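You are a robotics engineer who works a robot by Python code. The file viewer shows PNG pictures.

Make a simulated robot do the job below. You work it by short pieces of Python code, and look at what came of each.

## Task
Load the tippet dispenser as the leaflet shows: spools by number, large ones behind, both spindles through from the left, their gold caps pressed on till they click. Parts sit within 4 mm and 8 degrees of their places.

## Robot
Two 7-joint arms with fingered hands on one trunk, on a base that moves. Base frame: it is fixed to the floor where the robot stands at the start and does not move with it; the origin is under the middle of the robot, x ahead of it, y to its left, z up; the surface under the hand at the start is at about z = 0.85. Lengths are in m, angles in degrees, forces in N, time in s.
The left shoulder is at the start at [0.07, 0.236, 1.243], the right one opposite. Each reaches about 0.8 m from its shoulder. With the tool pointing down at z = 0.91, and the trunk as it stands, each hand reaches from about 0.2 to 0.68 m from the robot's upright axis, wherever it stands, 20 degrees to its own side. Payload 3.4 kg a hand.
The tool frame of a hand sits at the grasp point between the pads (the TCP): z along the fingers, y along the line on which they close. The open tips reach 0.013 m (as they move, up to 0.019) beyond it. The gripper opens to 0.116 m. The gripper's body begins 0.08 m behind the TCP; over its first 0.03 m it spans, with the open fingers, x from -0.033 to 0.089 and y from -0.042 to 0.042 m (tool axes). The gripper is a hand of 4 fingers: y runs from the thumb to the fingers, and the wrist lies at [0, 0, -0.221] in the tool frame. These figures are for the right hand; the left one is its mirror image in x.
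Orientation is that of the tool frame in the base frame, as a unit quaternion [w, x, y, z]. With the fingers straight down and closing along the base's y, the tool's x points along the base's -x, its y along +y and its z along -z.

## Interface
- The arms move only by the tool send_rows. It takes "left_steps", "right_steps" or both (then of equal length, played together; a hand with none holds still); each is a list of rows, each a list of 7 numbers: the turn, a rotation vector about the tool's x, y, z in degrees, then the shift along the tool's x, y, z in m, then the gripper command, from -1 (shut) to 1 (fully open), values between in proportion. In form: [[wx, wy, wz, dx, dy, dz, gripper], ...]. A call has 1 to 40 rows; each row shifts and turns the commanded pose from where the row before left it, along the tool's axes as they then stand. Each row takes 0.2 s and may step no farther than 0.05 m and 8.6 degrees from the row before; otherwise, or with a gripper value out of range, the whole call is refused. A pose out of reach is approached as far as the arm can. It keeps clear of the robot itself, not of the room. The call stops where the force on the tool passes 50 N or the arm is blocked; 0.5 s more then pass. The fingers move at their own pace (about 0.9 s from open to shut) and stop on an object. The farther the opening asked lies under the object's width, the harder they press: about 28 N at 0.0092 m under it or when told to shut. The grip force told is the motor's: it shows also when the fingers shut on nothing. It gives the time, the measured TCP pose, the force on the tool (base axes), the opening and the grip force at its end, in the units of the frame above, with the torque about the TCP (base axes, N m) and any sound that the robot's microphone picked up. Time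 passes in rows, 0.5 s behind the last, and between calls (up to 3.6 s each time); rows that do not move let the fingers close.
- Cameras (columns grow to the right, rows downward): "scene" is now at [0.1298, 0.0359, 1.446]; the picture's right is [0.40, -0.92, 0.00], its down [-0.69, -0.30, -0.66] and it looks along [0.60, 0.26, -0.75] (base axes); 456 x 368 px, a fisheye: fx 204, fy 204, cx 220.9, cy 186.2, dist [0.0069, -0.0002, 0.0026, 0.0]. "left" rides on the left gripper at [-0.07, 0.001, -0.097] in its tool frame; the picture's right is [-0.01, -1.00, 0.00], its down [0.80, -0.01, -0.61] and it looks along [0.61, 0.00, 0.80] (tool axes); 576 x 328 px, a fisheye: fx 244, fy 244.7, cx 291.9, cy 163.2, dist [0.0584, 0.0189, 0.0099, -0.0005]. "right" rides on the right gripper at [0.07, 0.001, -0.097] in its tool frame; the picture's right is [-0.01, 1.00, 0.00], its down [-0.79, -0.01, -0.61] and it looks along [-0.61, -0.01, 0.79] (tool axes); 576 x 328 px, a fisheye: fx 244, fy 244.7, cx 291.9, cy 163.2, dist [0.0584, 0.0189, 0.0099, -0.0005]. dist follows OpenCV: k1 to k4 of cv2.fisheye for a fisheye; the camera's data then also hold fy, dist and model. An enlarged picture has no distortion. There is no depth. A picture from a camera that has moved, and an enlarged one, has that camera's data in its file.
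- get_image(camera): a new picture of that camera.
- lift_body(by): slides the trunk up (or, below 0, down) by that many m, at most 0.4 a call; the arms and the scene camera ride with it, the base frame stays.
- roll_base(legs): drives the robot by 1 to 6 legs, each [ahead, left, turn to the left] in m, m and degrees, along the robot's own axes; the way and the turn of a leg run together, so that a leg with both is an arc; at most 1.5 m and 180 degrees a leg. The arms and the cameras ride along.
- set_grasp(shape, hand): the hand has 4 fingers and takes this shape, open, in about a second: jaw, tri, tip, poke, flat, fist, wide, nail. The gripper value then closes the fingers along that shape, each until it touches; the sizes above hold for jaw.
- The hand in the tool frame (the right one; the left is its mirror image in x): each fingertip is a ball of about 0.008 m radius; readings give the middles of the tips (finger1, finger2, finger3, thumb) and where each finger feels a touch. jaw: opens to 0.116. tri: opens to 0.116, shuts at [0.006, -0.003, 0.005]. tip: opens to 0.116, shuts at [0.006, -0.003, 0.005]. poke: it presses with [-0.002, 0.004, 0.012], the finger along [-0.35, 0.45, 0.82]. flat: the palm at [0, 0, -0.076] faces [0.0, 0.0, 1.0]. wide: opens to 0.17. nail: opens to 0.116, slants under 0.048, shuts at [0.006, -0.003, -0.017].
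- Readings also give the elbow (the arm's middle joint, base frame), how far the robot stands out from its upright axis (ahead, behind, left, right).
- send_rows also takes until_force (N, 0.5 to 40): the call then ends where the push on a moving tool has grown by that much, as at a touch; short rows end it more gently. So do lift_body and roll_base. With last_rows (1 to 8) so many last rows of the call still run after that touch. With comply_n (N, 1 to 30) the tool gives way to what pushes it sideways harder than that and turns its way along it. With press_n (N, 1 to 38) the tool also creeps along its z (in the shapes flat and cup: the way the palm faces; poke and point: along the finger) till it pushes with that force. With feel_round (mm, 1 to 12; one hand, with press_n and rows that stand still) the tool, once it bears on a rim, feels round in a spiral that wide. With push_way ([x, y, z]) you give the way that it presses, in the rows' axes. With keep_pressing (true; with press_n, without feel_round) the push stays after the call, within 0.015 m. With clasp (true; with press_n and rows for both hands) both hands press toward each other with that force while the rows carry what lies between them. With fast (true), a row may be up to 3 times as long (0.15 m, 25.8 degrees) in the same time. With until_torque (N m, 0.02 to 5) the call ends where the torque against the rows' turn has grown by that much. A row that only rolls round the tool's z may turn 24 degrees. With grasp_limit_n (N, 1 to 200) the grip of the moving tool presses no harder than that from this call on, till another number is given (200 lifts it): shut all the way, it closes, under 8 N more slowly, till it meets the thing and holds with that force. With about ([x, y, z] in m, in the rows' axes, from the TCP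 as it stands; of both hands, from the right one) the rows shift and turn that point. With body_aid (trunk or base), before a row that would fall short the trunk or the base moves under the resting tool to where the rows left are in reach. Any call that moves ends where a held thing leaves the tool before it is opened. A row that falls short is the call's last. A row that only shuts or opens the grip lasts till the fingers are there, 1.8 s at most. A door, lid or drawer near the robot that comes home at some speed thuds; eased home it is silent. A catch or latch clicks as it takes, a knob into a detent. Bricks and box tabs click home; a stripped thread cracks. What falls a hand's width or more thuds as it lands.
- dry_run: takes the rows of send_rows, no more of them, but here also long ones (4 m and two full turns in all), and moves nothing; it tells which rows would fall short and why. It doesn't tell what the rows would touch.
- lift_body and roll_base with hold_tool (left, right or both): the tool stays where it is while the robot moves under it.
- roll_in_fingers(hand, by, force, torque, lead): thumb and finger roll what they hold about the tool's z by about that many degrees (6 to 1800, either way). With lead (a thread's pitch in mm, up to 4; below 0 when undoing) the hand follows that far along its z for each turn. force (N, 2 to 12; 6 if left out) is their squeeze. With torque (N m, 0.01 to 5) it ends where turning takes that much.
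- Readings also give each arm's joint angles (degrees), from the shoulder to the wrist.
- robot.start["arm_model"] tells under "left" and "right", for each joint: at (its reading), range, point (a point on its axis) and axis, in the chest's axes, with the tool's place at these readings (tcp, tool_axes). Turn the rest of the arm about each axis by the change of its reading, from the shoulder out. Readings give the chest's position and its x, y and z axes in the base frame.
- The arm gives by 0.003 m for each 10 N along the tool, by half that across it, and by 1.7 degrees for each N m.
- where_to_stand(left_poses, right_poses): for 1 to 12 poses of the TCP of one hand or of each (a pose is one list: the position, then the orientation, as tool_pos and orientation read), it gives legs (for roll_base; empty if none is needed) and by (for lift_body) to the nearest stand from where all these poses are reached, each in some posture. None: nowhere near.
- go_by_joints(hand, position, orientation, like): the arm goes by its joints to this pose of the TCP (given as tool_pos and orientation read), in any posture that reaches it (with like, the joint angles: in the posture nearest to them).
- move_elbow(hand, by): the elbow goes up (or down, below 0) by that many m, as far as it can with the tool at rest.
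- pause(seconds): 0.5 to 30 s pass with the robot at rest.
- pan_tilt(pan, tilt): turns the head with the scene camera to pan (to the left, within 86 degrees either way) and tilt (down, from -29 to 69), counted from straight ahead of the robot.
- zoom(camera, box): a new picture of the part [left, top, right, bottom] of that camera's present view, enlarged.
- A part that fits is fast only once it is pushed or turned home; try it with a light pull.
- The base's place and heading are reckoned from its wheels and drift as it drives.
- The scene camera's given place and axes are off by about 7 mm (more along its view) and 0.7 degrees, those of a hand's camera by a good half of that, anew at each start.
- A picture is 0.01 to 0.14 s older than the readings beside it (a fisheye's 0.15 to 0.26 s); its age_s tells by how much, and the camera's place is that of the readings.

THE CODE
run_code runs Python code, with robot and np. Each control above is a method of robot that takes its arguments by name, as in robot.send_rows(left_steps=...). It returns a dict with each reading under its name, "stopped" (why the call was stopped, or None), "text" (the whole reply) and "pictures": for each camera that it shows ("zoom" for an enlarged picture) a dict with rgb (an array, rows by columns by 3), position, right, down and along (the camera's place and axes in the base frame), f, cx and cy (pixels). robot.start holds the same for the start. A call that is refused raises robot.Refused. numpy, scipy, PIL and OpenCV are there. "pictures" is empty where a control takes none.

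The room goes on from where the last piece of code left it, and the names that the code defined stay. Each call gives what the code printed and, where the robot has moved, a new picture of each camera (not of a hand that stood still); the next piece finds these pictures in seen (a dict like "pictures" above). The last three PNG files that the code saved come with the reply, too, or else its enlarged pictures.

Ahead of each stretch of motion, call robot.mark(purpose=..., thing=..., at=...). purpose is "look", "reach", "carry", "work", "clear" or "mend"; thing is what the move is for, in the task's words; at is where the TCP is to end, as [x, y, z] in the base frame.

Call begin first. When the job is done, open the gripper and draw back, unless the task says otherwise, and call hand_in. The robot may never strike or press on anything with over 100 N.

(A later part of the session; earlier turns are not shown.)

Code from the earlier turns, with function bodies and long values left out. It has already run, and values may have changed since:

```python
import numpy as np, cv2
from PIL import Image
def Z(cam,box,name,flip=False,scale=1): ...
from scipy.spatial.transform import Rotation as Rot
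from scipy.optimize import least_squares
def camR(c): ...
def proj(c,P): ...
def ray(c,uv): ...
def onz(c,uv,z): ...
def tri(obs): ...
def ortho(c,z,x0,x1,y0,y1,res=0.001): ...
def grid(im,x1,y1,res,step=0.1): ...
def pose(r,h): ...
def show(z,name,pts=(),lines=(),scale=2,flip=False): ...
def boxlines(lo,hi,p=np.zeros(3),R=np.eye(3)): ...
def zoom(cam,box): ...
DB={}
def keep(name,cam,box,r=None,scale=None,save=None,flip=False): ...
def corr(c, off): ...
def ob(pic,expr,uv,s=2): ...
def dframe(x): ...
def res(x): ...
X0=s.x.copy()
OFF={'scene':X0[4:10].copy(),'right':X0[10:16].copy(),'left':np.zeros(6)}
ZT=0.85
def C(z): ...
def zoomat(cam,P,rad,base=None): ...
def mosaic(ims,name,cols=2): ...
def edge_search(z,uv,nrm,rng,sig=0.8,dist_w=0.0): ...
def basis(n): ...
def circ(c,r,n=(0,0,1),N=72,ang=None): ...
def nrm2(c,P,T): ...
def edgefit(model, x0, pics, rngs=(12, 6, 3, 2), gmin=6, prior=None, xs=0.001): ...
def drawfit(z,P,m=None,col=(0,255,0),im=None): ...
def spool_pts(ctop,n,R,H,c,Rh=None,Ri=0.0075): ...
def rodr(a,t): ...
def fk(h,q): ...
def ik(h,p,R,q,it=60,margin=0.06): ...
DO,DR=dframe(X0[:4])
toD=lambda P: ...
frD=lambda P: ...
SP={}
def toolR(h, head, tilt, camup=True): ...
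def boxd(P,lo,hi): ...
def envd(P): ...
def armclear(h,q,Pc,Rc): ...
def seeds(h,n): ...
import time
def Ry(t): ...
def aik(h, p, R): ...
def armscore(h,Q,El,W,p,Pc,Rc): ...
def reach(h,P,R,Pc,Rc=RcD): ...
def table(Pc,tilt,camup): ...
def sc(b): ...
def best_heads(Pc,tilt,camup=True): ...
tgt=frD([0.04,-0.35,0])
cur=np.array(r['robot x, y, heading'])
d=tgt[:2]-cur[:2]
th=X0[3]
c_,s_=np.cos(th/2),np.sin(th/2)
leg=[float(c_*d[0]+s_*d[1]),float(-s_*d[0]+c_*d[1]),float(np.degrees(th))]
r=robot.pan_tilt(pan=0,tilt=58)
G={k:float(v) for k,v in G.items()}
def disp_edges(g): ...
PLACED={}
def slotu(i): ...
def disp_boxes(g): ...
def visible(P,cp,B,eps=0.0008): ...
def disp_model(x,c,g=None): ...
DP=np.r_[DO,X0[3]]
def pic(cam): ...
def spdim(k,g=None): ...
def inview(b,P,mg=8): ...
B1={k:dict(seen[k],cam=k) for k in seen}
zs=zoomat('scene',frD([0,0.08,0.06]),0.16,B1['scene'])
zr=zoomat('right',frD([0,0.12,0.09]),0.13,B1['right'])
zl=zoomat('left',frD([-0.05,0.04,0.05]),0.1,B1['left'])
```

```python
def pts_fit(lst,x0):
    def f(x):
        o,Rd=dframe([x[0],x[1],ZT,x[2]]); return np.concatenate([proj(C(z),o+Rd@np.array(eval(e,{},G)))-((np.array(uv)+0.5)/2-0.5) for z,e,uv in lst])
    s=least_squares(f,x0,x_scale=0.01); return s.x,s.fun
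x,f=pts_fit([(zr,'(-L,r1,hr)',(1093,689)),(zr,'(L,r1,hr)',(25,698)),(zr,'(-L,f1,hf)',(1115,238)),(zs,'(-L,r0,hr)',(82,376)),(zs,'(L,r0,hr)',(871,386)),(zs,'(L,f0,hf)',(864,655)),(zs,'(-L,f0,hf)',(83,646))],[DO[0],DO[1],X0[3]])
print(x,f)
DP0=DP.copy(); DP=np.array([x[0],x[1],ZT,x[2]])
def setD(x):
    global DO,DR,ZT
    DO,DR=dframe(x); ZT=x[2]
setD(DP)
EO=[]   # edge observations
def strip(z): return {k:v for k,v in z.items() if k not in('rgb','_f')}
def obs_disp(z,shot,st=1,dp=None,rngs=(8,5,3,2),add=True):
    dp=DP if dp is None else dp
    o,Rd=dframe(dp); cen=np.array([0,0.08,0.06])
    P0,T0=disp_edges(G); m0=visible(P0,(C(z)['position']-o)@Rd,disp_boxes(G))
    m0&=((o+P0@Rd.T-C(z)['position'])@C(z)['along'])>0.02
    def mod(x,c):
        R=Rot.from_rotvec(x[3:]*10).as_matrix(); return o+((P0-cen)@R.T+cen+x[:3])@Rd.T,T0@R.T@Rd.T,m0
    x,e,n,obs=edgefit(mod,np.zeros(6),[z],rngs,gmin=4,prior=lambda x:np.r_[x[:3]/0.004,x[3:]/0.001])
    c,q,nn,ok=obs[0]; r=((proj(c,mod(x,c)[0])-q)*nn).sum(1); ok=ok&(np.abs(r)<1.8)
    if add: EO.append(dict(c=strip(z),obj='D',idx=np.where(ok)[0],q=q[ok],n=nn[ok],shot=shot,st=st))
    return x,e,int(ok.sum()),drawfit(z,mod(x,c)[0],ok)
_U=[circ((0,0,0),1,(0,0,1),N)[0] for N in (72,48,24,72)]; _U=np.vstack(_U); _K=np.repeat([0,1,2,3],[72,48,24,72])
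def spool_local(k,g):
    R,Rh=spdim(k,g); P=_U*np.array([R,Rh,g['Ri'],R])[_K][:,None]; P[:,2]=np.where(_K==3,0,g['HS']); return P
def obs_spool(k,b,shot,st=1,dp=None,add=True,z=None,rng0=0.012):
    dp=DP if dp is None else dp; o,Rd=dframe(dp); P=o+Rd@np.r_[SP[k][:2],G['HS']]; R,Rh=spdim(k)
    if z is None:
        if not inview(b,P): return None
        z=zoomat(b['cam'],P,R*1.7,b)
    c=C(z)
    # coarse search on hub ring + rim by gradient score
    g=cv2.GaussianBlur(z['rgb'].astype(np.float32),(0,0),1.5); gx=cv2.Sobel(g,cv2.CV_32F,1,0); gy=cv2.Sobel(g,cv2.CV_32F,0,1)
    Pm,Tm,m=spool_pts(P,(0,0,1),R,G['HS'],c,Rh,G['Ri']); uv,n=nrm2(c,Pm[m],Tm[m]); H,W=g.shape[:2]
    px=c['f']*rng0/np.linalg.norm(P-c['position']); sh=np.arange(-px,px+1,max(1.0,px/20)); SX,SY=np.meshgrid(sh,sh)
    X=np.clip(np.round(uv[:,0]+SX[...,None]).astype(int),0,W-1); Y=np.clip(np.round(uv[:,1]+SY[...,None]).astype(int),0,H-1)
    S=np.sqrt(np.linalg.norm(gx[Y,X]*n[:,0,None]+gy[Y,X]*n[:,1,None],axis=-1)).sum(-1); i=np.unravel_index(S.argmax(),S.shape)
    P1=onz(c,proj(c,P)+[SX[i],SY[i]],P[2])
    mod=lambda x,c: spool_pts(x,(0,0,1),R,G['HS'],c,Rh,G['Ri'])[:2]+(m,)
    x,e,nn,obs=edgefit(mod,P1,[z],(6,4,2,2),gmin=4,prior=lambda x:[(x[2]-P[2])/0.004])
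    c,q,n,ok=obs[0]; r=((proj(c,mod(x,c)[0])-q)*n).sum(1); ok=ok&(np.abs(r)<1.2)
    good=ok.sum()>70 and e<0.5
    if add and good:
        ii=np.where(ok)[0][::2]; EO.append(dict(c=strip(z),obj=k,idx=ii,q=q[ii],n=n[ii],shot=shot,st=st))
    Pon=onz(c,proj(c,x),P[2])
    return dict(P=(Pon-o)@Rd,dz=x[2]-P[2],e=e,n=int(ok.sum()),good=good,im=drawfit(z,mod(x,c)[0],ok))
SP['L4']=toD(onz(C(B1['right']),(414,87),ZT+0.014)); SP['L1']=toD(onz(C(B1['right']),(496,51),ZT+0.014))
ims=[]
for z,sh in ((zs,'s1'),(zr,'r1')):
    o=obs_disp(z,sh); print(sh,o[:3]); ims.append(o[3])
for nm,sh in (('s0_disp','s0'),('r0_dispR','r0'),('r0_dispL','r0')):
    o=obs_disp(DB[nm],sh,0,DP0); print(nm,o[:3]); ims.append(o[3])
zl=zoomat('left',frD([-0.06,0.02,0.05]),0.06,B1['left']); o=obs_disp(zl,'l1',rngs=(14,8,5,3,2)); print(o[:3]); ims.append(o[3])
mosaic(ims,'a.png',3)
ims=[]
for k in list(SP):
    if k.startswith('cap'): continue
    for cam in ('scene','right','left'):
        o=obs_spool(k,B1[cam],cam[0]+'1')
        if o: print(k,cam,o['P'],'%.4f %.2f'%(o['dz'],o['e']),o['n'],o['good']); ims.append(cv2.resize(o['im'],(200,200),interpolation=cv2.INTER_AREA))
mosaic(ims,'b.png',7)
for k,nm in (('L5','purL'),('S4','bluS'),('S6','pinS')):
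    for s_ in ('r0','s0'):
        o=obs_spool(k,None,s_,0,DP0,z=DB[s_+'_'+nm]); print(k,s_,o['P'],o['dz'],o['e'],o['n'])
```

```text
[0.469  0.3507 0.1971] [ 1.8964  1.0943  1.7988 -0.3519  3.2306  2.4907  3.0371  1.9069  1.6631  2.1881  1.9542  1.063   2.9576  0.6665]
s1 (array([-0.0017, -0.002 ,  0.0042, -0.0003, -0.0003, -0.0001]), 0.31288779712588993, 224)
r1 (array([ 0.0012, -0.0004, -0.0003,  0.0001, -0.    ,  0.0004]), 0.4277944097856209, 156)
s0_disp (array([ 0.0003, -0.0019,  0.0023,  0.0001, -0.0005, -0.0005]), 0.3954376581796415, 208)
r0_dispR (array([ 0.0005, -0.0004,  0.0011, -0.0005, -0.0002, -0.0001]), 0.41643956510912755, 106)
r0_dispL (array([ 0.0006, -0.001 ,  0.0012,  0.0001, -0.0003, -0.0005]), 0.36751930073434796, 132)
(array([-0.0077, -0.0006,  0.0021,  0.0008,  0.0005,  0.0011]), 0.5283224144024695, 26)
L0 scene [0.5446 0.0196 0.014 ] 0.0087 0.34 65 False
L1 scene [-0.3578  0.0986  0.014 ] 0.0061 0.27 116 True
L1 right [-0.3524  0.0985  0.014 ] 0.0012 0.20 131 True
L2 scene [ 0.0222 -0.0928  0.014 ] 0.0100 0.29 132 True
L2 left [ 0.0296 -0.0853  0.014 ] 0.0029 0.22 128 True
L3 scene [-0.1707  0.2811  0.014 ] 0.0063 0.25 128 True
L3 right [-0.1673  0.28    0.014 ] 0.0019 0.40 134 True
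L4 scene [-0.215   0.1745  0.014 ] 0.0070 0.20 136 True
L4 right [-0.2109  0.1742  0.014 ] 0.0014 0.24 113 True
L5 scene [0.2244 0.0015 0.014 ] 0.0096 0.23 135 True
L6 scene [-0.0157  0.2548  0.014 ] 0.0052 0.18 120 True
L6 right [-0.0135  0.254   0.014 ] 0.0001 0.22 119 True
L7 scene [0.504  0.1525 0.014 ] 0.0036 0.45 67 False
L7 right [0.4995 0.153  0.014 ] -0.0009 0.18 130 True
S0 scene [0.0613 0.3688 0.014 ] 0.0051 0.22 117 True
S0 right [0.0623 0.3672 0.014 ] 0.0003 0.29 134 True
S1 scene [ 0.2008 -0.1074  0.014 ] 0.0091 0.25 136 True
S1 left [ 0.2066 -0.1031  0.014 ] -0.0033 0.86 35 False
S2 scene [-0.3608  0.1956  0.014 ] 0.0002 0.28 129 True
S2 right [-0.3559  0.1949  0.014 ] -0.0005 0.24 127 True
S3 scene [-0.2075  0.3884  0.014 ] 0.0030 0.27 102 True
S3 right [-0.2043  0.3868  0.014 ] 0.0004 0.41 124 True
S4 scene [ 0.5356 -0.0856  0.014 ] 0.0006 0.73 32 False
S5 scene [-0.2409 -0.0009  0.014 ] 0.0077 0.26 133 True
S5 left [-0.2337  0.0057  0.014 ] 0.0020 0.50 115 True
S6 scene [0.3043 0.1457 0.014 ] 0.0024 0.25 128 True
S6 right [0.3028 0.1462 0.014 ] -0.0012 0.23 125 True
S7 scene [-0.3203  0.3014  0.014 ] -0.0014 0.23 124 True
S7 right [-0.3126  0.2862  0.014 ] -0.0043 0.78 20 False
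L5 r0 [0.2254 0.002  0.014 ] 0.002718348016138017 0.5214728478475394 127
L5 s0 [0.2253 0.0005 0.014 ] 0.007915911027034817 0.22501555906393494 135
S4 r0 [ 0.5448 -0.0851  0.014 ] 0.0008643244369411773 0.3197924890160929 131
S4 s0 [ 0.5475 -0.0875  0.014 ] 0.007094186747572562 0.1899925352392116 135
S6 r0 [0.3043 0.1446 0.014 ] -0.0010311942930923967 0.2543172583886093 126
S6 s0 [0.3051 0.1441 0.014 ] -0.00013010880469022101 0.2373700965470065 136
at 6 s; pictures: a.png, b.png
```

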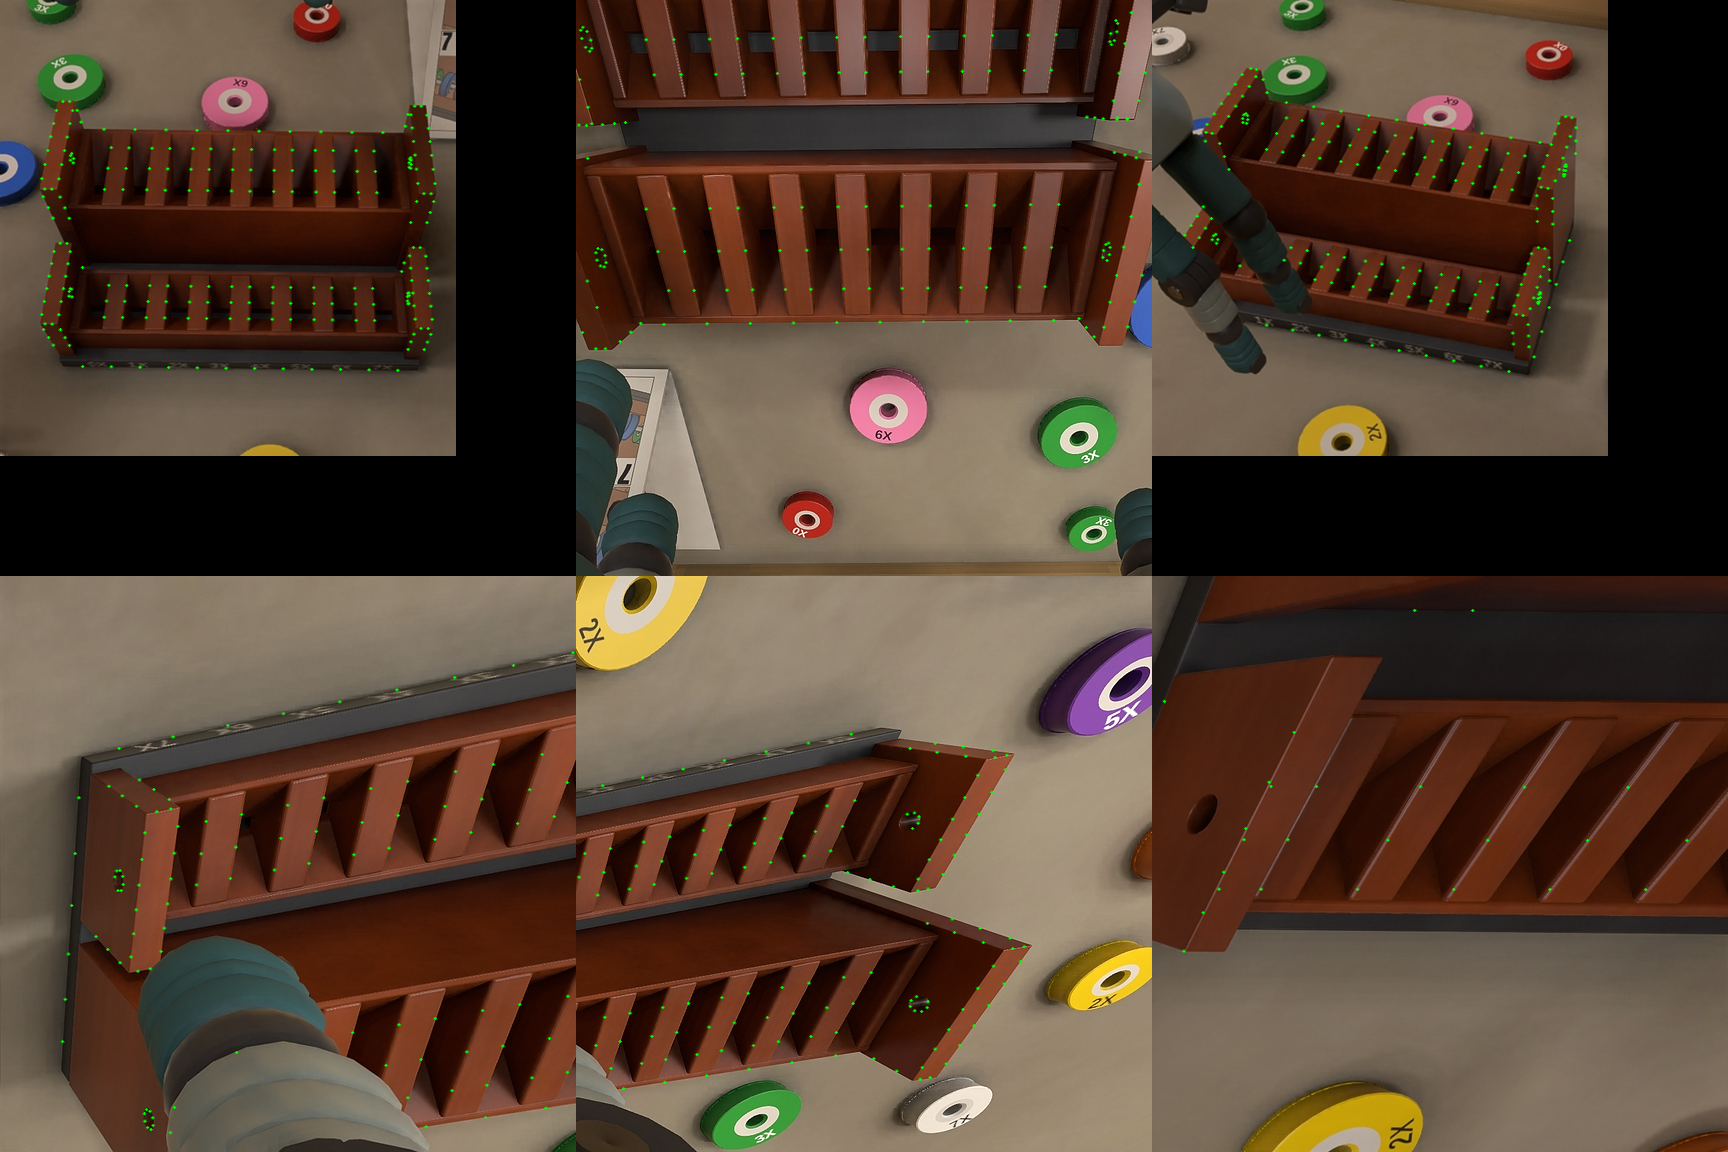

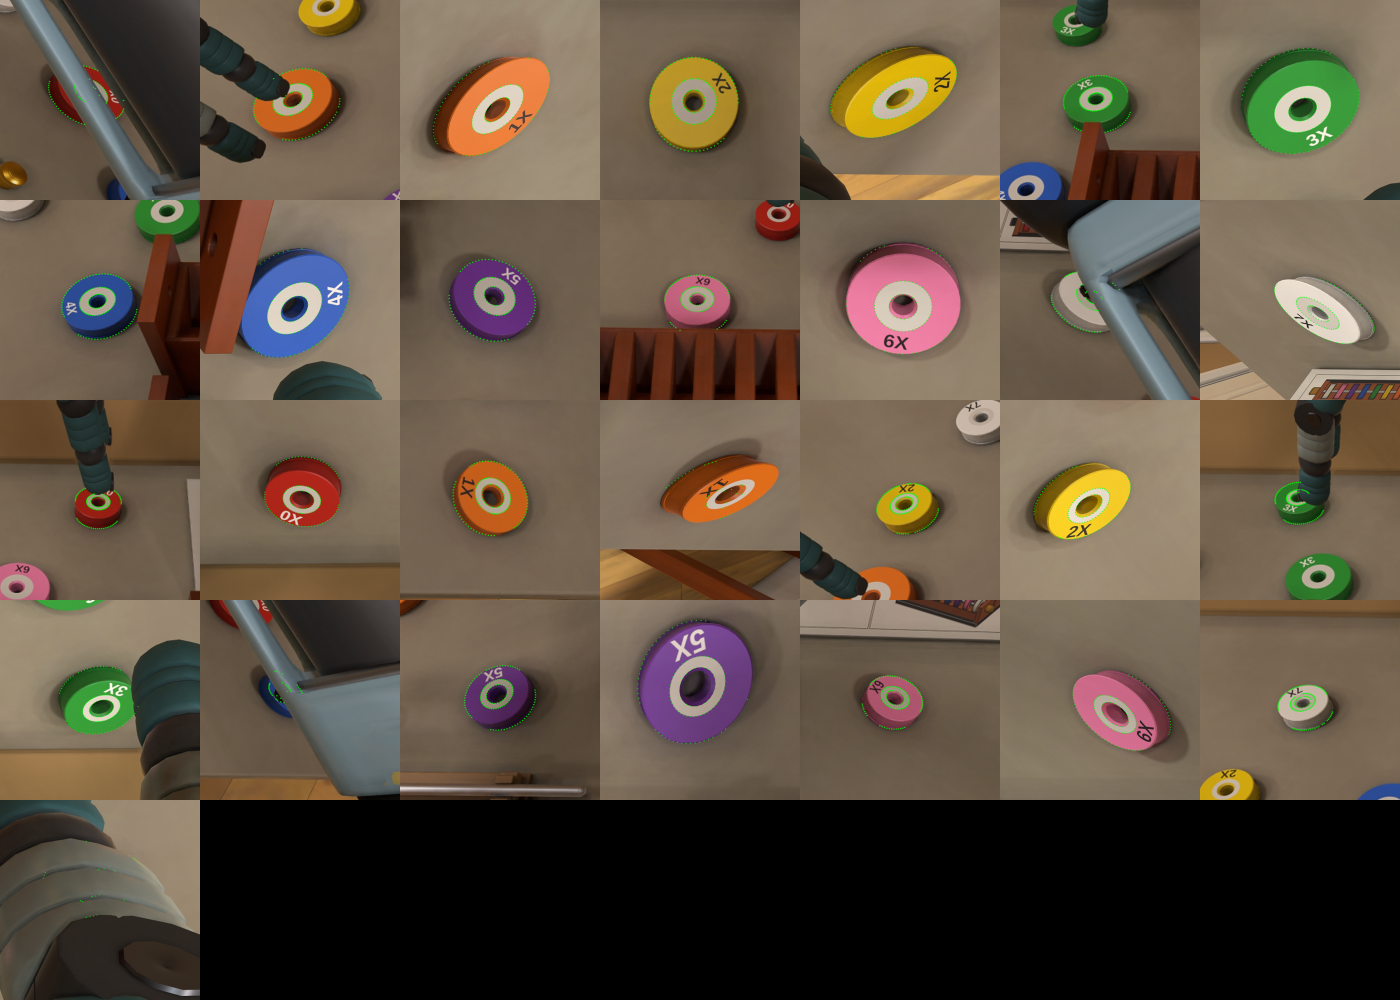

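```python
EO=[e for e in EO if not(e['obj']=='D' and e['shot']=='l1')]
from scipy.sparse import lil_matrix
ST={0:DP0.copy(),1:DP.copy()}; CUR=1
SHOT={}
GK=['L','tw','Wb','f0','f1','hf','r0','r1','hr','vf','zf','vr','zr','tr1','ztr','p','d','zdf','zdr','Rhole','RL','RS','HS','RhL','RhS','Ri']
Gprior=dict(G)
EXTRA=[]  # functions (offs, stations, g)->residuals
def BA(verbose=True,it=8,fixG=False):
    global DP
    sk=sorted(set(e['obj'] for e in EO if e['obj']!='D')); shots=sorted(set(e['shot'] for e in EO)); sts=sorted(ST); cams=['scene','right','left']
    ix={}; x0=[]; sig=[]; mu=[]
    def add(key,v,s,m=None):
        ix[key]=slice(len(x0),len(x0)+len(v)); x0.extend(v); sig.extend(s); mu.extend(v if m is None else m)
    for c in cams: add(c,OFF[c],([0.005,0.005,0.008]+[0.01]*3) if c=='scene' else [0.003,0.003,0.004]+[0.005]*3,np.zeros(6))
    for s in sts: add(('st',s),ST[s],[0.05,0.05,0.01,0.05],np.r_[ST[s][:2],0.85,ST[s][3]])
    add('G',[G[k] for k in GK],[1e-6 if fixG else 0.003]*len(GK),[G[k] if fixG else Gprior[k] for k in GK])
    for k in sk: add(k,SP[k][:2],[0.1,0.1])
    for s in shots: add(('sh',s),SHOT.get(s,np.zeros(6)),[0.0004]*3+[0.0012]*3,np.zeros(6))
    x=np.array(x0,float); sig=np.array(sig); mu=np.array(mu,float); n=len(x)
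    def gof(x): g=dict(G); g.update(zip(GK,x[ix['G']])); return g
    def pts(e,x,g,cache):
        if e['obj']=='D':
            if 'D' not in cache: cache['D']=disp_edges(g)[0]
            P=cache['D'][e['idx']]
        else: P=spool_local(e['obj'],g)[e['idx']]+np.r_[x[ix[e['obj']]],0]
        o,Rd=dframe(x[ix[('st',e['st'])]]); return o+P@Rd.T
    def rr(e,x,P):
        c=corr(e['c'],x[ix[e['c']['cam']]]+x[ix[('sh',e['shot'])]])
        return ((proj(c,P)-e['q'])*e['n']).sum(1)/(np.hypot(0.5,0.00012*c['f']/np.linalg.norm(P[0]-c['position']))*(1.5 if e['obj']=='D' else 2.0))
    for k in range(it):
        H=np.diag(1/sig**2); b=(x-mu)/sig**2; g=gof(x); cache={}; cost=[]
        gs=[]
        for j in range(len(GK)):
            x2=x.copy(); x2[ix['G'].start+j]+=1e-6; gs.append((x2,gof(x2),{}))
        for e in EO:
            P=pts(e,x,g,cache); r=rr(e,x,P); cols=[];J=[]
            for j in range(6):
                x2=x.copy(); x2[ix[e['c']['cam']].start+j]+=1e-6; d=(rr(e,x2,P)-r)/1e-6
                cols+=[ix[e['c']['cam']].start+j,ix[('sh',e['shot'])].start+j]; J+=[d,d]
            for key in [('st',e['st'])]+([e['obj']] if e['obj']!='D' else []):
                for j in range(ix[key].start,ix[key].stop):
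                    x2=x.copy(); x2[j]+=1e-6; cols.append(j); J.append((rr(e,x2,pts(e,x2,g,cache))-r)/1e-6)
            if not fixG:
                for j in (range(20) if e['obj']=='D' else range(20,len(GK))):
                    x2,g2,c2=gs[j]; cols.append(ix['G'].start+j); J.append((rr(e,x,pts(e,x2,g2,c2))-r)/1e-6)
            J=np.array(J).T; w=1/(1+(r/(1.0 if k>2 else 8))**2); cols=np.array(cols)
            H[np.ix_(cols,cols)]+=J.T@(J*w[:,None]); b[cols]+=J.T@(w*r); cost.append(np.median(np.abs(r)))
        for s in sts[1:]:
            i,j=ix[('st',s)].start+2,ix[('st',sts[0])].start+2; w=1/0.0007**2; r=x[i]-x[j]
            H[i,i]+=w;H[j,j]+=w;H[i,j]-=w;H[j,i]-=w;b[i]+=w*r;b[j]-=w*r
        for fn in EXTRA:
            ev=lambda x: np.atleast_1d(fn({c:x[ix[c]] for c in cams},{s:x[ix[('st',s)]] for s in sts},gof(x)))
            r=ev(x); m=ix['G'].stop; J=np.zeros((len(r),m))
            for j in range(m):
                x2=x.copy(); x2[j]+=1e-6; J[:,j]=(ev(x2)-r)/1e-6
            H[:m,:m]+=J.T@J; b[:m]+=J.T@r
        dx=np.linalg.solve(H,b); x=x-dx
        if k>3 and np.abs(dx).max()<3e-5: break
    sd=np.sqrt(np.diag(np.linalg.inv(H)))
    for c in cams: OFF[c]=x[ix[c]].copy()
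    for s in sts: ST[s]=x[ix[('st',s)]].copy()
    for s in shots: SHOT[s]=x[ix[('sh',s)]].copy()
    G.update({k:float(v) for k,v in zip(GK,x[ix['G']])})
    for k in sk: SP[k][:2]=x[ix[k]]
    DP=ST[CUR].copy(); setD(DP)
    if verbose:
        for c in cams: print(c,(OFF[c]*1000).round(1),'+-',(sd[ix[c]]*1000).round(1))
        print('DP',DP,'+-',(sd[ix[('st',CUR)]]*1000).round(1)); print({k:round(G[k]*1000,1) for k in GK})
        print('worst',sorted([(round(float(c),2),e['obj'],e['shot']) for c,e in zip(cost,EO)])[-4:],'median',np.median(cost))
        print('shots',{s:(round(float(np.linalg.norm(SHOT[s][:3]))*1000,1),round(float(np.linalg.norm(SHOT[s][3:]))*1000,1)) for s in shots[-14:]})
t0=time.time(); BA(); print(time.time()-t0)
for k in SP: print(k,SP[k])
```

```text
scene [-12.8   0.8  27.2 -18.4   6.9  -8.7] +- [1.6 1.8 2.2 0.9 1.9 2.6]
right [  6.3 -14.7  -6.   -0.9   0.    1.1] +- [1.6 2.  2.  0.9 2.  2.5]
left [16.9 15.5 11.4 -2.1 -1.5  0.8] +- [1.9 2.  2.  1.3 2.2 2.6]
DP [0.4582 0.3559 0.8778 0.2011] +- [1.7 1.6 2.6 3. ]
{'L': 121.3, 'tw': 10.8, 'Wb': 157.7, 'f0': 2.9, 'f1': 61.8, 'hf': 63.0, 'r0': 72.4, 'r1': 143.9, 'hr': 108.8, 'vf': 32.3, 'zf': 46.6, 'vr': 108.4, 'zr': 92.2, 'tr1': 141.0, 'ztr': 83.9, 'p': 27.6, 'd': 12.5, 'zdf': 38.0, 'zdr': 83.7, 'Rhole': 4.2, 'RL': 135.8, 'RS': 103.8, 'HS': 12.9, 'RhL': 68.8, 'RhS': 52.8, 'Ri': 34.2}
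worst [(0.45, 'D', 'r0'), (0.45, 'S5', 's1'), (0.45, 'S6', 's1'), (0.54, 'D', 'r1')] median 0.2788859877208242
shots {'l1': (0.4, 0.2), 'r0': (1.0, 0.6), 'r1': (0.8, 0.6), 's0': (1.2, 2.5), 's1': (1.2, 2.3)}
2.1912851333618164
L0 [0.5417 0.0166 0.014 ]
L1 [-0.3219  0.0912  0.014 ]
L2 [ 0.021  -0.0829  0.014 ]
L3 [-0.1525  0.256   0.014 ]
L4 [-0.1927  0.1596  0.014 ]
L5 [0.2038 0.0016 0.014 ]
L6 [-0.0123  0.2317  0.014 ]
L7 [0.4575 0.1374 0.014 ]
S0 [0.0576 0.3348 0.014 ]
S1 [ 0.1822 -0.0967  0.014 ]
S2 [-0.3246  0.1791  0.014 ]
S3 [-0.1857  0.3535  0.014 ]
S4 [ 0.4965 -0.0793  0.014 ]
S5 [-0.2165  0.0009  0.014 ]
S6 [0.2767 0.1319 0.014 ]
S7 [-0.2877  0.2749  0.014 ]
capR [ 0.4311 -0.0651  0.014 ]
capL [-0.3237 -0.0149  0.014 ]
at 6 s; pictures: none, as the robot has not moved
```

```python
import inspect
for k in SP:
    if k in set(e['obj'] for e in EO): SP[k][:2]*=1.1
G.update(Gprior); OFF.update(scene=X0[4:10].copy(),right=X0[10:16].copy(),left=np.zeros(6)); SHOT.clear()
ST[0]=DP0.copy(); ST[1]=np.array([0.469,0.3507,0.85,0.1971])
_U0=_U.copy(); _U=_U0@dframe(ST[1])[1]
t0=time.time(); BA(); print(time.time()-t0)
for k in SP: print(k,SP[k])
```

```text
scene [ -1.3  -3.4   7.6 -15.5   2.2  -8.8] +- [1.7 1.8 2.3 1.1 1.9 2.5]
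right [-1.2  1.1  1.  -2.6  1.6  2. ] +- [1.7 2.  2.  1.1 2.  2.5]
left [-0.8  1.8  3.1  0.1 -1.6  1.6] +- [1.9 2.1 2.1 3.  2.4 2.7]
DP [0.472  0.3503 0.8515 0.1987] +- [1.8 1.6 2.6 3. ]
{'L': 132.8, 'tw': 11.8, 'Wb': 157.6, 'f0': 3.3, 'f1': 67.5, 'hf': 68.1, 'r0': 78.8, 'r1': 157.0, 'hr': 118.5, 'vf': 35.3, 'zf': 50.1, 'vr': 118.1, 'zr': 100.5, 'tr1': 154.0, 'ztr': 91.2, 'p': 30.2, 'd': 13.7, 'zdf': 40.7, 'zdr': 91.2, 'Rhole': 4.6, 'RL': 29.8, 'RS': 22.8, 'HS': 13.9, 'RhL': 15.1, 'RhS': 11.6, 'Ri': 7.5}
worst [(0.26, 'L7', 'r1'), (0.29, 'D', 's0'), (0.34, 'D', 'r0'), (0.38, 'D', 'r1')] median 0.1950847907836791
shots {'l1': (0.0, 0.1), 'r0': (0.2, 0.3), 'r1': (0.2, 0.2), 's0': (0.1, 0.5), 's1': (0.1, 0.3)}
1.583078145980835
L0 [0.5417 0.0166 0.014 ]
L1 [-0.3526  0.0989  0.014 ]
L2 [ 0.0236 -0.0909  0.014 ]
L3 [-0.1676  0.2797  0.014 ]
L4 [-0.2113  0.1741  0.014 ]
L5 [0.223  0.0021 0.014 ]
L6 [-0.0141  0.2533  0.014 ]
L7 [0.4988 0.1508 0.014 ]
S0 [0.0622 0.3664 0.014 ]
S1 [ 0.1996 -0.1053  0.014 ]
S2 [-0.3559  0.1952  0.014 ]
S3 [-0.2043  0.3867  0.014 ]
S4 [ 0.5416 -0.0849  0.014 ]
S5 [-0.2365  0.0002  0.014 ]
S6 [0.3018 0.1446 0.014 ]
S7 [-0.3161  0.3004  0.014 ]
capR [ 0.4311 -0.0651  0.014 ]
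capL [-0.3237 -0.0149  0.014 ]
at 6 s; pictures: none, as the robot has not moved
```

```python
from scipy.spatial.transform import Slerp
from scipy.interpolate import PchipInterpolator
LAST=r
GRIP={'left':1.0,'right':1.0}
def gcmd(w): return float(np.clip(w/0.116*2-1,-1,1))
def poseD(h,r=None):
    p,R=pose(r or LAST,h); return toD(p),DR.T@R
def chestD(r=None):
    r=r or LAST; return toD(r['chest position']),DR.T@np.array(r['chest axes']).T
def dense(start,wps,n=60):
    # wps: list of (P,R) in D frame; rounded polyline with slerp
    Ps=[start[0]]+[np.array(w[0],float) for w in wps]; Rs=Rot.from_matrix([start[1]]+[w[1] for w in wps])
    seg=[max(np.linalg.norm(Ps[i+1]-Ps[i])/0.05,np.degrees((Rs[i].inv()*Rs[i+1]).magnitude())/8.6,0.02) for i in range(len(wps))]
    s=np.r_[0,np.cumsum(seg)]
    fp=PchipInterpolator(s,np.array(Ps)) if len(wps)>1 else (lambda t: Ps[0]+(Ps[1]-Ps[0])*(np.asarray(t)/s[-1])[:,None])
    return s,fp,Slerp(s,Rs)
def plan(h,wps,vmax=0.04,wmax=8.2,start=None,n=None,ease=True):
    start=start or poseD(h); s,fp,fr=dense(start,wps)
    t=np.linspace(0,s[-1],400); P=fp(t); R=fr(t)
    c=np.maximum(np.linalg.norm(np.diff(P,axis=0),axis=1)/vmax,np.degrees((R[:-1].inv()*R[1:]).magnitude())/wmax)+1e-9; c=np.r_[0,np.cumsum(c)]
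    tot=c[-1]
    for N in ([n] if n else range(max(1,int(np.ceil(tot))),200)):
        w=np.ones(N)
        if ease and N>=3: w[0]=0.55; w[-1]=0.4
        if ease and N>=6: w[1]=0.9; w[-2]=0.75
        if tot/w.sum()<=1.0 or n: break
    tt=np.clip(np.interp(np.cumsum(w)/w.sum()*tot,c,t),0,s[-1])
    return [start]+list(zip(fp(tt),fr(tt).as_matrix()))
def torows(path,g):
    g=np.broadcast_to(g,(len(path)-1,)); rows=[]
    for (p0,R0),(p1,R1),gg in zip(path[:-1],path[1:],g):
        rows.append([float(x) for x in np.r_[np.degrees(Rot.from_matrix(R0.T@R1).as_rotvec()),R0.T@(p1-p0),gg]])
    return rows
def tips(h,r=None):
    p,R=poseD(h,r); return p+np.array((r or LAST)[h+'_fingertips'])@R.T
def rep(h,r=None,tgt=None):
    r=r or LAST; p,R=poseD(h,r); s='%s P%s open %.4f grip %.1f F%s'%(h,p,r[h+'_opening'],r[h+'_grip_force'],(np.array(r[h+'_force'])@DR).round(1))
    if tgt is not None: s+=' err mm %s deg %s'%(((p-tgt[0])*1000).round(1),np.degrees(Rot.from_matrix(R@tgt[1].T).as_rotvec()).round(2))
    print(s); print('   q',r[h+'_joint angles'],'elbow',toD(r[h+'_elbow']).round(3),'stopped',r['stopped'],'t',r['clock'],[ (k,v) for k,v in r.items() if 'sound' in k or 'touch' in k or 'heard' in k])
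def dry(h,path,g=1.0):
    d=robot.dry_run(**{h+'_steps':torows(path,g)[:40]}); return d
for head in (50,70,90):
    tg=(np.array([0.223,0.002,0.09]),toolR('right',head,50))
    path=plan('right',[tg]); d=dry('right',path); print(head,len(path),d)
    b=reach('right',tg[0],tg[1],*chestD()); print(b[0],np.degrees(b[1]))
```

```text
50 19 {'stopped': None, 'text': 'right hand would fall short: row 16, 17 (row 16: joint 4 at its end (1 is at the shoulder); short by 0.02 m and 8.0 degrees; the last pose is in reach with the trunk moved by 0.05 m; with body_aid the robot looks for a place from which the rows are in reach)\nright fingertips at the last pose, as now bent (base frame): [[0.582, 0.112, 0.953], [0.57, 0.091, 0.924], [0.454, 0.154, 0.923], [0.466, 0.175, 0.952]]', 'right hand would fall short': 'row 16, 17 (row 16: joint 4 at its end (1 is at the shoulder); short by 0.02 m and 8.0 degrees; the last pose is in reach with the trunk moved by 0.05 m; with body_aid the robot looks for a place from which the rows are in reach)', 'right fingertips at the last pose, as now bent (base frame)': [[0.582, 0.112, 0.953], [0.57, 0.091, 0.924], [0.454, 0.154, 0.923], [0.466, 0.175, 0.952]], 'pictures': {}}
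Traceback (most recent call last):
  File "code22", line 46, in <module>
    b=reach('right',tg[0],tg[1],*chestD()); print(b[0],np.degrees(b[1]))
                                                  ~^^^
TypeError: 'NoneType' object is not subscriptable
at 6 s; pictures: scene
```

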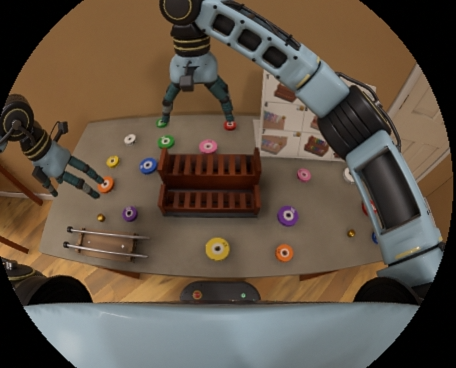

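```python
def dry(h,path,g=1.0,pr=True):
    d=robot.dry_run(**{h+'_steps':torows(path,g)[:40]}); t=d['text'].split('\n')[0]
    if pr: print('dry',h,len(path)-1,'rows:',t)
    return not any('fall short' in k for k in d)
for head in (70,80,90):
    tg=(np.array([0.223,0.002,0.075]),toolR('right',head,50))
    path=plan('right',[tg]); dry('right',path)
    b=reach('right',tg[0],tg[1],*chestD()); print(b and (b[0],np.degrees(b[1])))
d=robot.dry_run(right_steps=[[0,60,0,0,0,0.05,1]]); print(d['text'])
p,R=pose(LAST,'right'); T=np.array(LAST['right_fingertips']); R2=R@Rot.from_rotvec([0,60,0],degrees=True).as_matrix()
print(p+R@[0,0,0.05]+T@R2.T,'\n',p+R2@[0,0,0.05]+T@R2.T)
```

```text
dry right 16 rows: every row is in reach
(np.float64(0.4901341706361819), array([-50.3024,  72.9493,  26.3232, 134.1973, 103.8961, -42.8001,  35.0813]))
dry right 15 rows: every row is in reach
(np.float64(0.7898944983837325), array([-46.7032,  82.7631,  22.4707, 128.2021, 118.7942, -44.5343,  20.1136]))
dry right 14 rows: every row is in reach
(np.float64(1.0), array([ 27.3802,  87.0042, -51.0466, 122.1554, 127.4841, -50.3936,   9.0451]))
right hand would fall short: row 1 (row 1: joint 2, 6 at its end (1 is at the shoulder); short by 0.03 m and 36.0 degrees; no clear posture reaches the last pose from here; it does with the base 0.2 m ahead and 0.0 to the left; with body_aid the robot looks for a place from which the rows are in reach)
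right fingertips at the last pose, as now bent (base frame): [[0.563, 0.457, 1.076], [0.581, 0.461, 1.043], [0.607, 0.331, 1.043], [0.589, 0.328, 1.076]]
[[0.5639 0.4597 1.0772]
 [0.5835 0.4636 1.0435]
 [0.6096 0.3345 1.043 ]
 [0.5898 0.3303 1.0763]] 
 [[0.5215 0.4512 1.1023]
 [0.5411 0.455  1.0686]
 [0.5672 0.326  1.0681]
 [0.5474 0.3218 1.1014]]
at 6 s; pictures: scene
```

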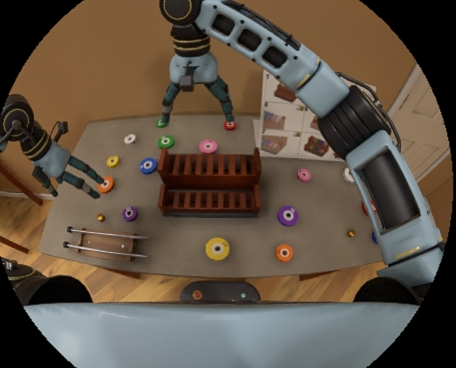

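```python
def send(h,path,g,**kw):
    global LAST
    rows=torows(path,g); LAST=getattr(robot,'send_rows')(**{h+'_steps':rows},**kw); GRIP[h]=rows[-1][6]
    rep(h,tgt=path[-1]); return LAST
def mark(pu,th,P): robot.mark(purpose=pu,thing=th,at=[round(float(x),4) for x in frD(P)])
def slerpR(R0,R1,t): return Slerp([0,1],Rot.from_matrix([R0,R1]))(t).as_matrix()
p0,R0=poseD('right'); tg=(np.array([0.228,0.002,0.075]),toolR('right',90,50))
path=plan('right',[((0.17,0.025,0.2),slerpR(R0,tg[1],0.68)),tg])
if dry('right',path):
    mark('reach','large purple spool 5X',tg[0])
    send('right',path,np.linspace(1,gcmd(0.078),len(path)-1))
    print(np.array(LAST['right_fingertips'])); print(LAST['text'])
```

```text
dry right 14 rows: every row is in reach
right P[ 0.2299 -0.0012  0.0762] open 0.0790 grip 0.1 F[-0.4  0.2  0.3] err mm [ 1.9 -3.2  1.2] deg [ 0.22 -0.06  0.24]
   q [44.2, 89.2, -68.6, 122.4, 129.9, -50.1, 6.3] elbow [ 0.542 -0.247  0.328] stopped None t 9.6 []
[[ 0.0193  0.0469  0.0058]
 [-0.0192  0.0473  0.0055]
 [-0.0193 -0.0463  0.0053]
 [ 0.0185 -0.0477  0.006 ]]
clock: 9.6
left_tool_pos: [0.3944, 0.6488, 1.0395]
left_orientation: [0.0, -0.099, 0.995, -0.002]
left_force: [-0.1, 0.2, 0.2]
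left_torque: [-0.01, -0.02, -0.03]
left_opening: 0.1158
left_grip_force: 0.1
left_shape: jaw
left_fingertips: [[-0.0193, 0.0654, 0.0047], [0.0192, 0.0662, 0.005], [0.019, -0.0656, 0.0045], [-0.0191, -0.0658, 0.0049]]
left_joint angles: [22.4, 106.3, -13.8, 132.5, -72.5, 86.6, -53.2]
left_elbow: [0.1061, 0.7536, 1.2695]
right_tool_pos: [0.5162, 0.1247, 0.9277]
right_orientation: [-0.326, 0.572, 0.703, 0.268]
right_force: [0.1, 0.4, 0.3]
right_torque: [-0.01, 0.04, 0.0]
right_opening: 0.079
right_grip_force: 0.1
right_shape: tip
right_fingertips: [[0.0193, 0.0469, 0.0058], [-0.0192, 0.0473, 0.0055], [-0.0193, -0.0463, 0.0053], [0.0185, -0.0477, 0.006]]
right_joint angles: [44.2, 89.2, -68.6, 122.4, 129.9, -50.1, 6.3]
right_elbow: [0.337, -0.2299, 1.1793]
right joints allow a turn about the tool's z of: [160.0, -180.0]
trunk travel left (down, up): [-0.7, 0.24]
robot x, y, heading: [0.1383, 0.2486, 11.1]
stands out: [0.425, 0.263, 0.574, 0.573]
chest position: [0.1398, 0.2497, 1.1947]
chest axes: [[0.9801, 0.1985, -0.0014], [-0.1985, 0.9801, 0.0], [0.0013, 0.0003, 1.0]]
head pan, tilt: [0.1, 58.1]
at 10 s; pictures: scene, right
```

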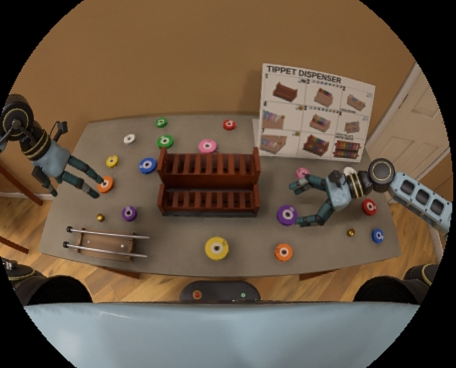

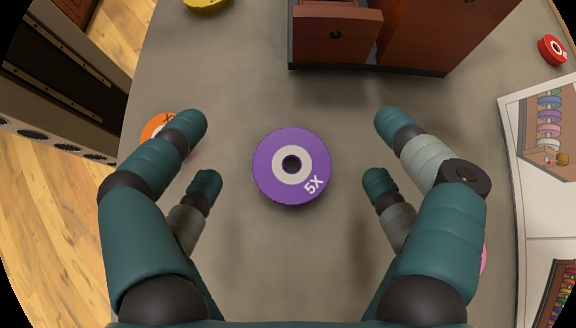

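```python
B={k:dict(v,cam=k) for k,v in seen.items()}; B['left']=pic('left')
def planeview(z,p,R,ax,val,lo,hi,res=0.0002):
    # view of the tool plane ax=val ; returns image with 10 mm grid
    o=[i for i in range(3) if i!=ax]; a=np.arange(lo[0],hi[0],res); b=np.arange(lo[1],hi[1],res)
    A,Bb=np.meshgrid(a,b); P=np.zeros(A.shape+(3,)); P[...,ax]=val; P[...,o[0]]=A; P[...,o[1]]=Bb
    uv=proj(C(z),p+P@R.T).astype(np.float32); im=cv2.remap(z['rgb'],uv[...,0],uv[...,1],cv2.INTER_CUBIC)
    im=np.clip((im/255.)**0.7*255,0,255).astype(np.uint8)
    for t in np.arange(-0.3,0.3,0.01):
        k=int(round((t-lo[0])/res))
        if 0<=k<im.shape[1]: im[:,k]=(im[:,k]*0.6+100).astype(np.uint8); cv2.putText(im,'%d'%round(t*1000),(k+1,10),0,0.35,(255,255,0),1)
        k=int(round((t-lo[1])/res))
        if 0<=k<im.shape[0]: im[k]=(im[k]*0.6+100).astype(np.uint8); cv2.putText(im,'%d'%round(t*1000),(1,k-1),0,0.35,(255,255,0),1)
    return im
p,R=pose(LAST,'right')
zr_=zoom('right',[80,60,510,328]); zr_['cam']='right'
Image.fromarray(planeview(B['right'],p,R,0,0.019,(-0.09,-0.1),(0.09,0.03))).save('a.png')
z=zoomat('scene',p+R@[0,0,-0.06],0.1,B['scene'])
Image.fromarray(planeview(z,p,R,0,0.019,(-0.09,-0.16),(0.09,0.03))).save('b.png')
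p,R=pose(LAST,'left'); z=zoomat('scene',p+R@[0,0,-0.08],0.11,B['scene'])
Image.fromarray(planeview(z,p,R,1,0.0,(-0.11,-0.2),(0.1,0.03))).save('c.png')
```

```text
at 10 s; pictures: a.png, b.png, c.png
```

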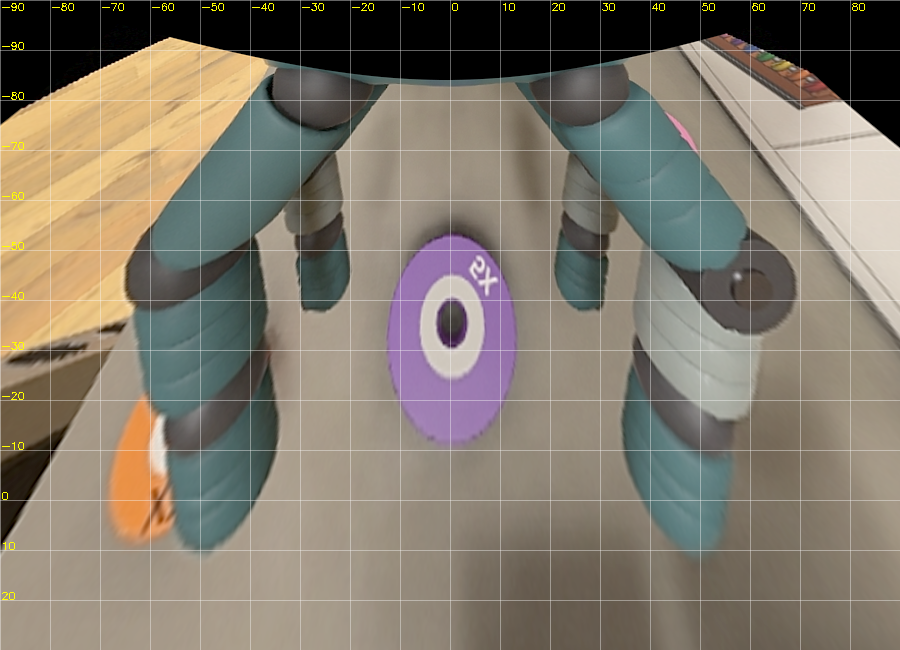

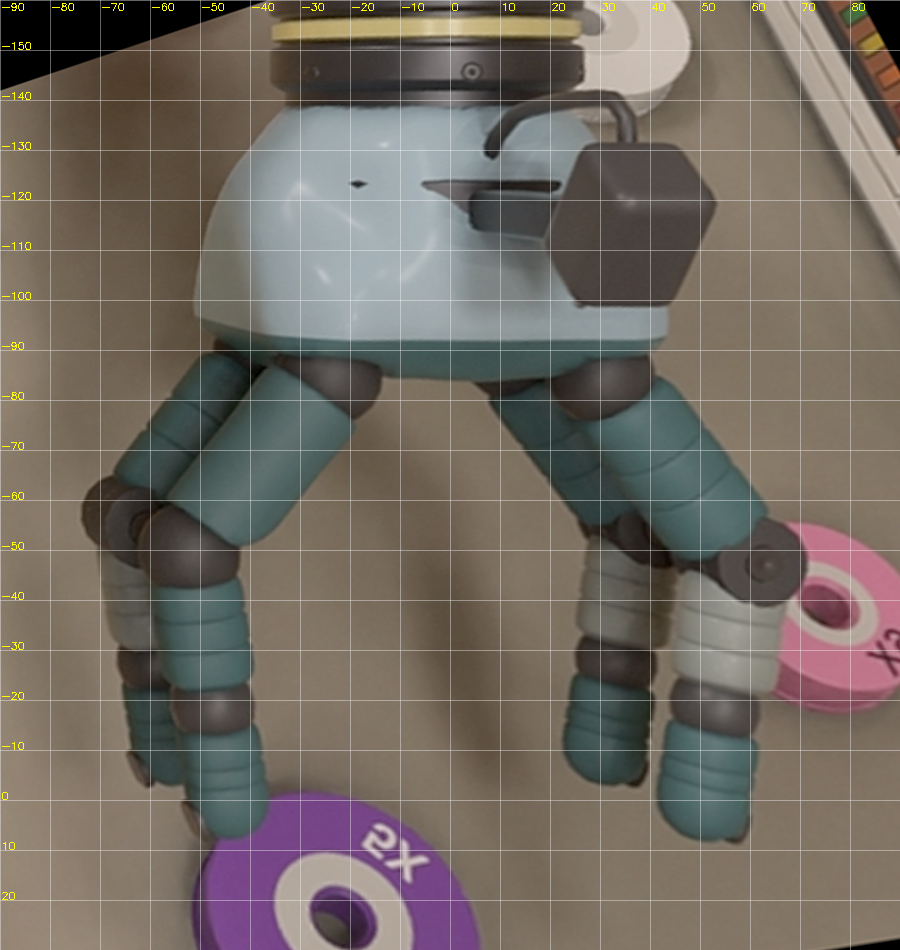

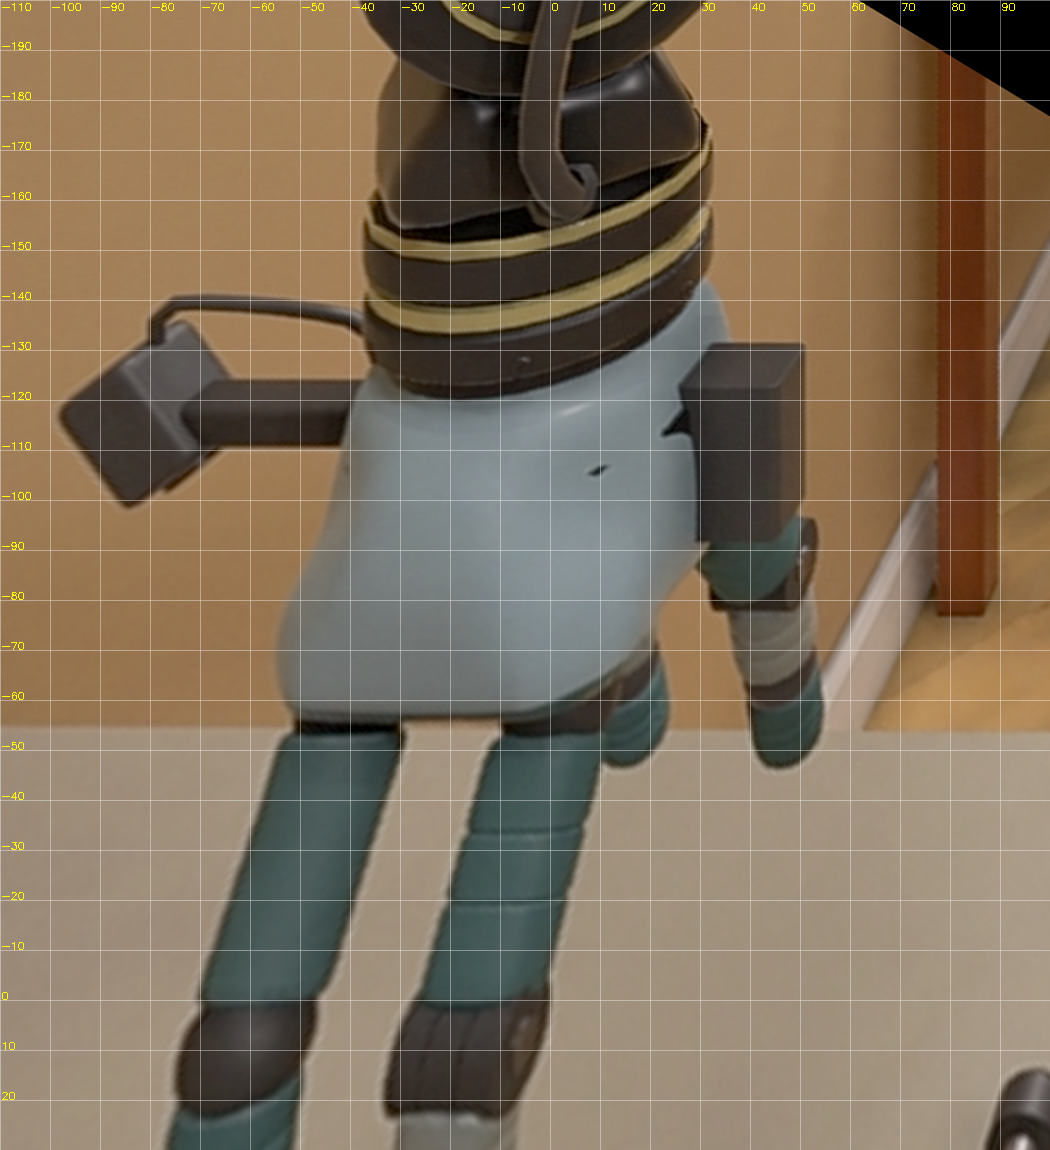

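```python
_U=_U0@dframe(ST[1])[1]
NS=[1]
def observe(cams,spools=None,disp=True,save=None,B=None):
    NS[0]+=1; ims=[]
    for cam in cams:
        b=B[cam] if B else pic(cam); sh=cam[0]+str(NS[0]); c=C(b)
        if disp:
            tg=[([0,0.08,0.06],0.16)] if cam=='scene' else [([-0.09,0.08,0.06],0.085),([0.09,0.08,0.06],0.085)]
            for P,rad in (disp if isinstance(disp,list) else tg):
                if inview(b,frD(P),-10) and np.linalg.norm(frD(P)-c['position'])<(0.9 if cam=='scene' else 0.45):
                    try:
                        z=zoomat(cam,frD(P),rad,b); o=obs_disp(z,sh,CUR,rngs=(8,5,3,2))
                    except Exception as ex: print('disp fail',ex); continue
                    good=o[2]>35 and o[1]<0.75
                    if not good: EO.pop()
                    print(cam,'D',(o[0][:3]*1000).round(1),'%.2f'%o[1],o[2],good); ims.append(cv2.resize(o[3],(480,480),interpolation=cv2.INTER_AREA))
        for k in (spools if spools is not None else list(SP)):
            if k.startswith('cap') or k in PLACED or k in HELD.values(): continue
            if cam!='scene' and np.linalg.norm(frD(SP[k])-c['position'])>0.45: continue
            try: o=obs_spool(k,b,sh,CUR,rng0=0.006)
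            except Exception as ex: print(k,'fail',ex); continue
            if o and o['good']: print(cam,k,((o['P']-SP[k])[:2]*1000).round(1),'dz %.1f e %.2f n %d'%(o['dz']*1000,o['e'],o['n']),end=' | ')
        print()
    if save and ims: mosaic(ims,save,3)
HELD={}
observe(['scene','right'],save='a.png',B=B); BA()
print(SP['L5'])
```

```text
scene D [-0.5  0.   0.6] 0.20 223 True
scene L0 [-4.   4.7] dz -0.1 e 0.19 n 135 | scene L1 [-0.9 -0.2] dz 0.7 e 0.23 n 111 | scene L2 [-0.3  0.4] dz 2.1 e 0.22 n 132 | scene L3 [-1.1  0.5] dz 2.2 e 0.19 n 127 | scene L4 [-0.9  0.2] dz 1.6 e 0.20 n 132 | scene L5 [-0.4  0.9] dz 1.7 e 0.25 n 130 | scene L6 [-0.9  0.7] dz -0.9 e 0.21 n 123 | scene L7 [-0.4  1.5] dz -3.5 e 0.25 n 75 | scene S0 [-1.   1.1] dz 1.1 e 0.21 n 132 | scene S1 [-0.2  0.7] dz 2.3 e 0.22 n 136 | scene S2 [-1.1  0. ] dz -2.3 e 0.25 n 130 | scene S3 [-1.4  0.7] dz 1.6 e 0.20 n 135 | scene S4 [-0.3  1.4] dz 0.2 e 0.18 n 135 | scene S5 [-0.6 -0.1] dz 2.8 e 0.23 n 133 | scene S6 [-0.5  1.2] dz -2.7 e 0.21 n 103 | scene S7 [-1.3  0.2] dz -3.8 e 0.28 n 126 | 
right D [1.5 0.1 1. ] 0.23 15 False
right L5 [ 0.7 -2.9] dz -4.0 e 0.32 n 128 | 
scene [ -3.1  -1.    8.4 -15.6   2.2  -8.8] +- [1.  0.6 2.2 0.9 1.7 2.4]
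right [ 0.2 -1.7  0.6 -3.   1.8  1.8] +- [1.  0.9 1.8 1.1 1.9 2.3]
left [-2.1  2.6  5.6 -0.4 -1.5  0.8] +- [1.8 1.8 1.4 3.  2.3 2.6]
DP [0.4697 0.3516 0.8503 0.1994] +- [0.8 1.  2.  2.8]
{'L': 132.6, 'tw': 11.8, 'Wb': 157.5, 'f0': 3.3, 'f1': 67.4, 'hf': 68.0, 'r0': 78.7, 'r1': 156.8, 'hr': 118.3, 'vf': 35.3, 'zf': 50.1, 'vr': 118.0, 'zr': 100.3, 'tr1': 153.8, 'ztr': 91.2, 'p': 30.2, 'd': 13.7, 'zdf': 40.7, 'zdr': 91.0, 'Rhole': 4.6, 'RL': 29.8, 'RS': 22.7, 'HS': 13.9, 'RhL': 15.1, 'RhS': 11.6, 'Ri': 7.5}
worst [(0.29, 'D', 's0'), (0.3, 'L7', 's2'), (0.32, 'D', 'r0'), (0.4, 'D', 'r1')] median 0.19878473252939197
shots {'l1': (0.1, 0.1), 'r0': (0.5, 0.4), 'r1': (0.5, 0.3), 'r2': (0.8, 0.4), 's0': (0.3, 0.2), 's1': (0.2, 1.1), 's2': (0.2, 1.3)}
[0.2226 0.0022 0.014 ]
at 10 s; pictures: a.png
```

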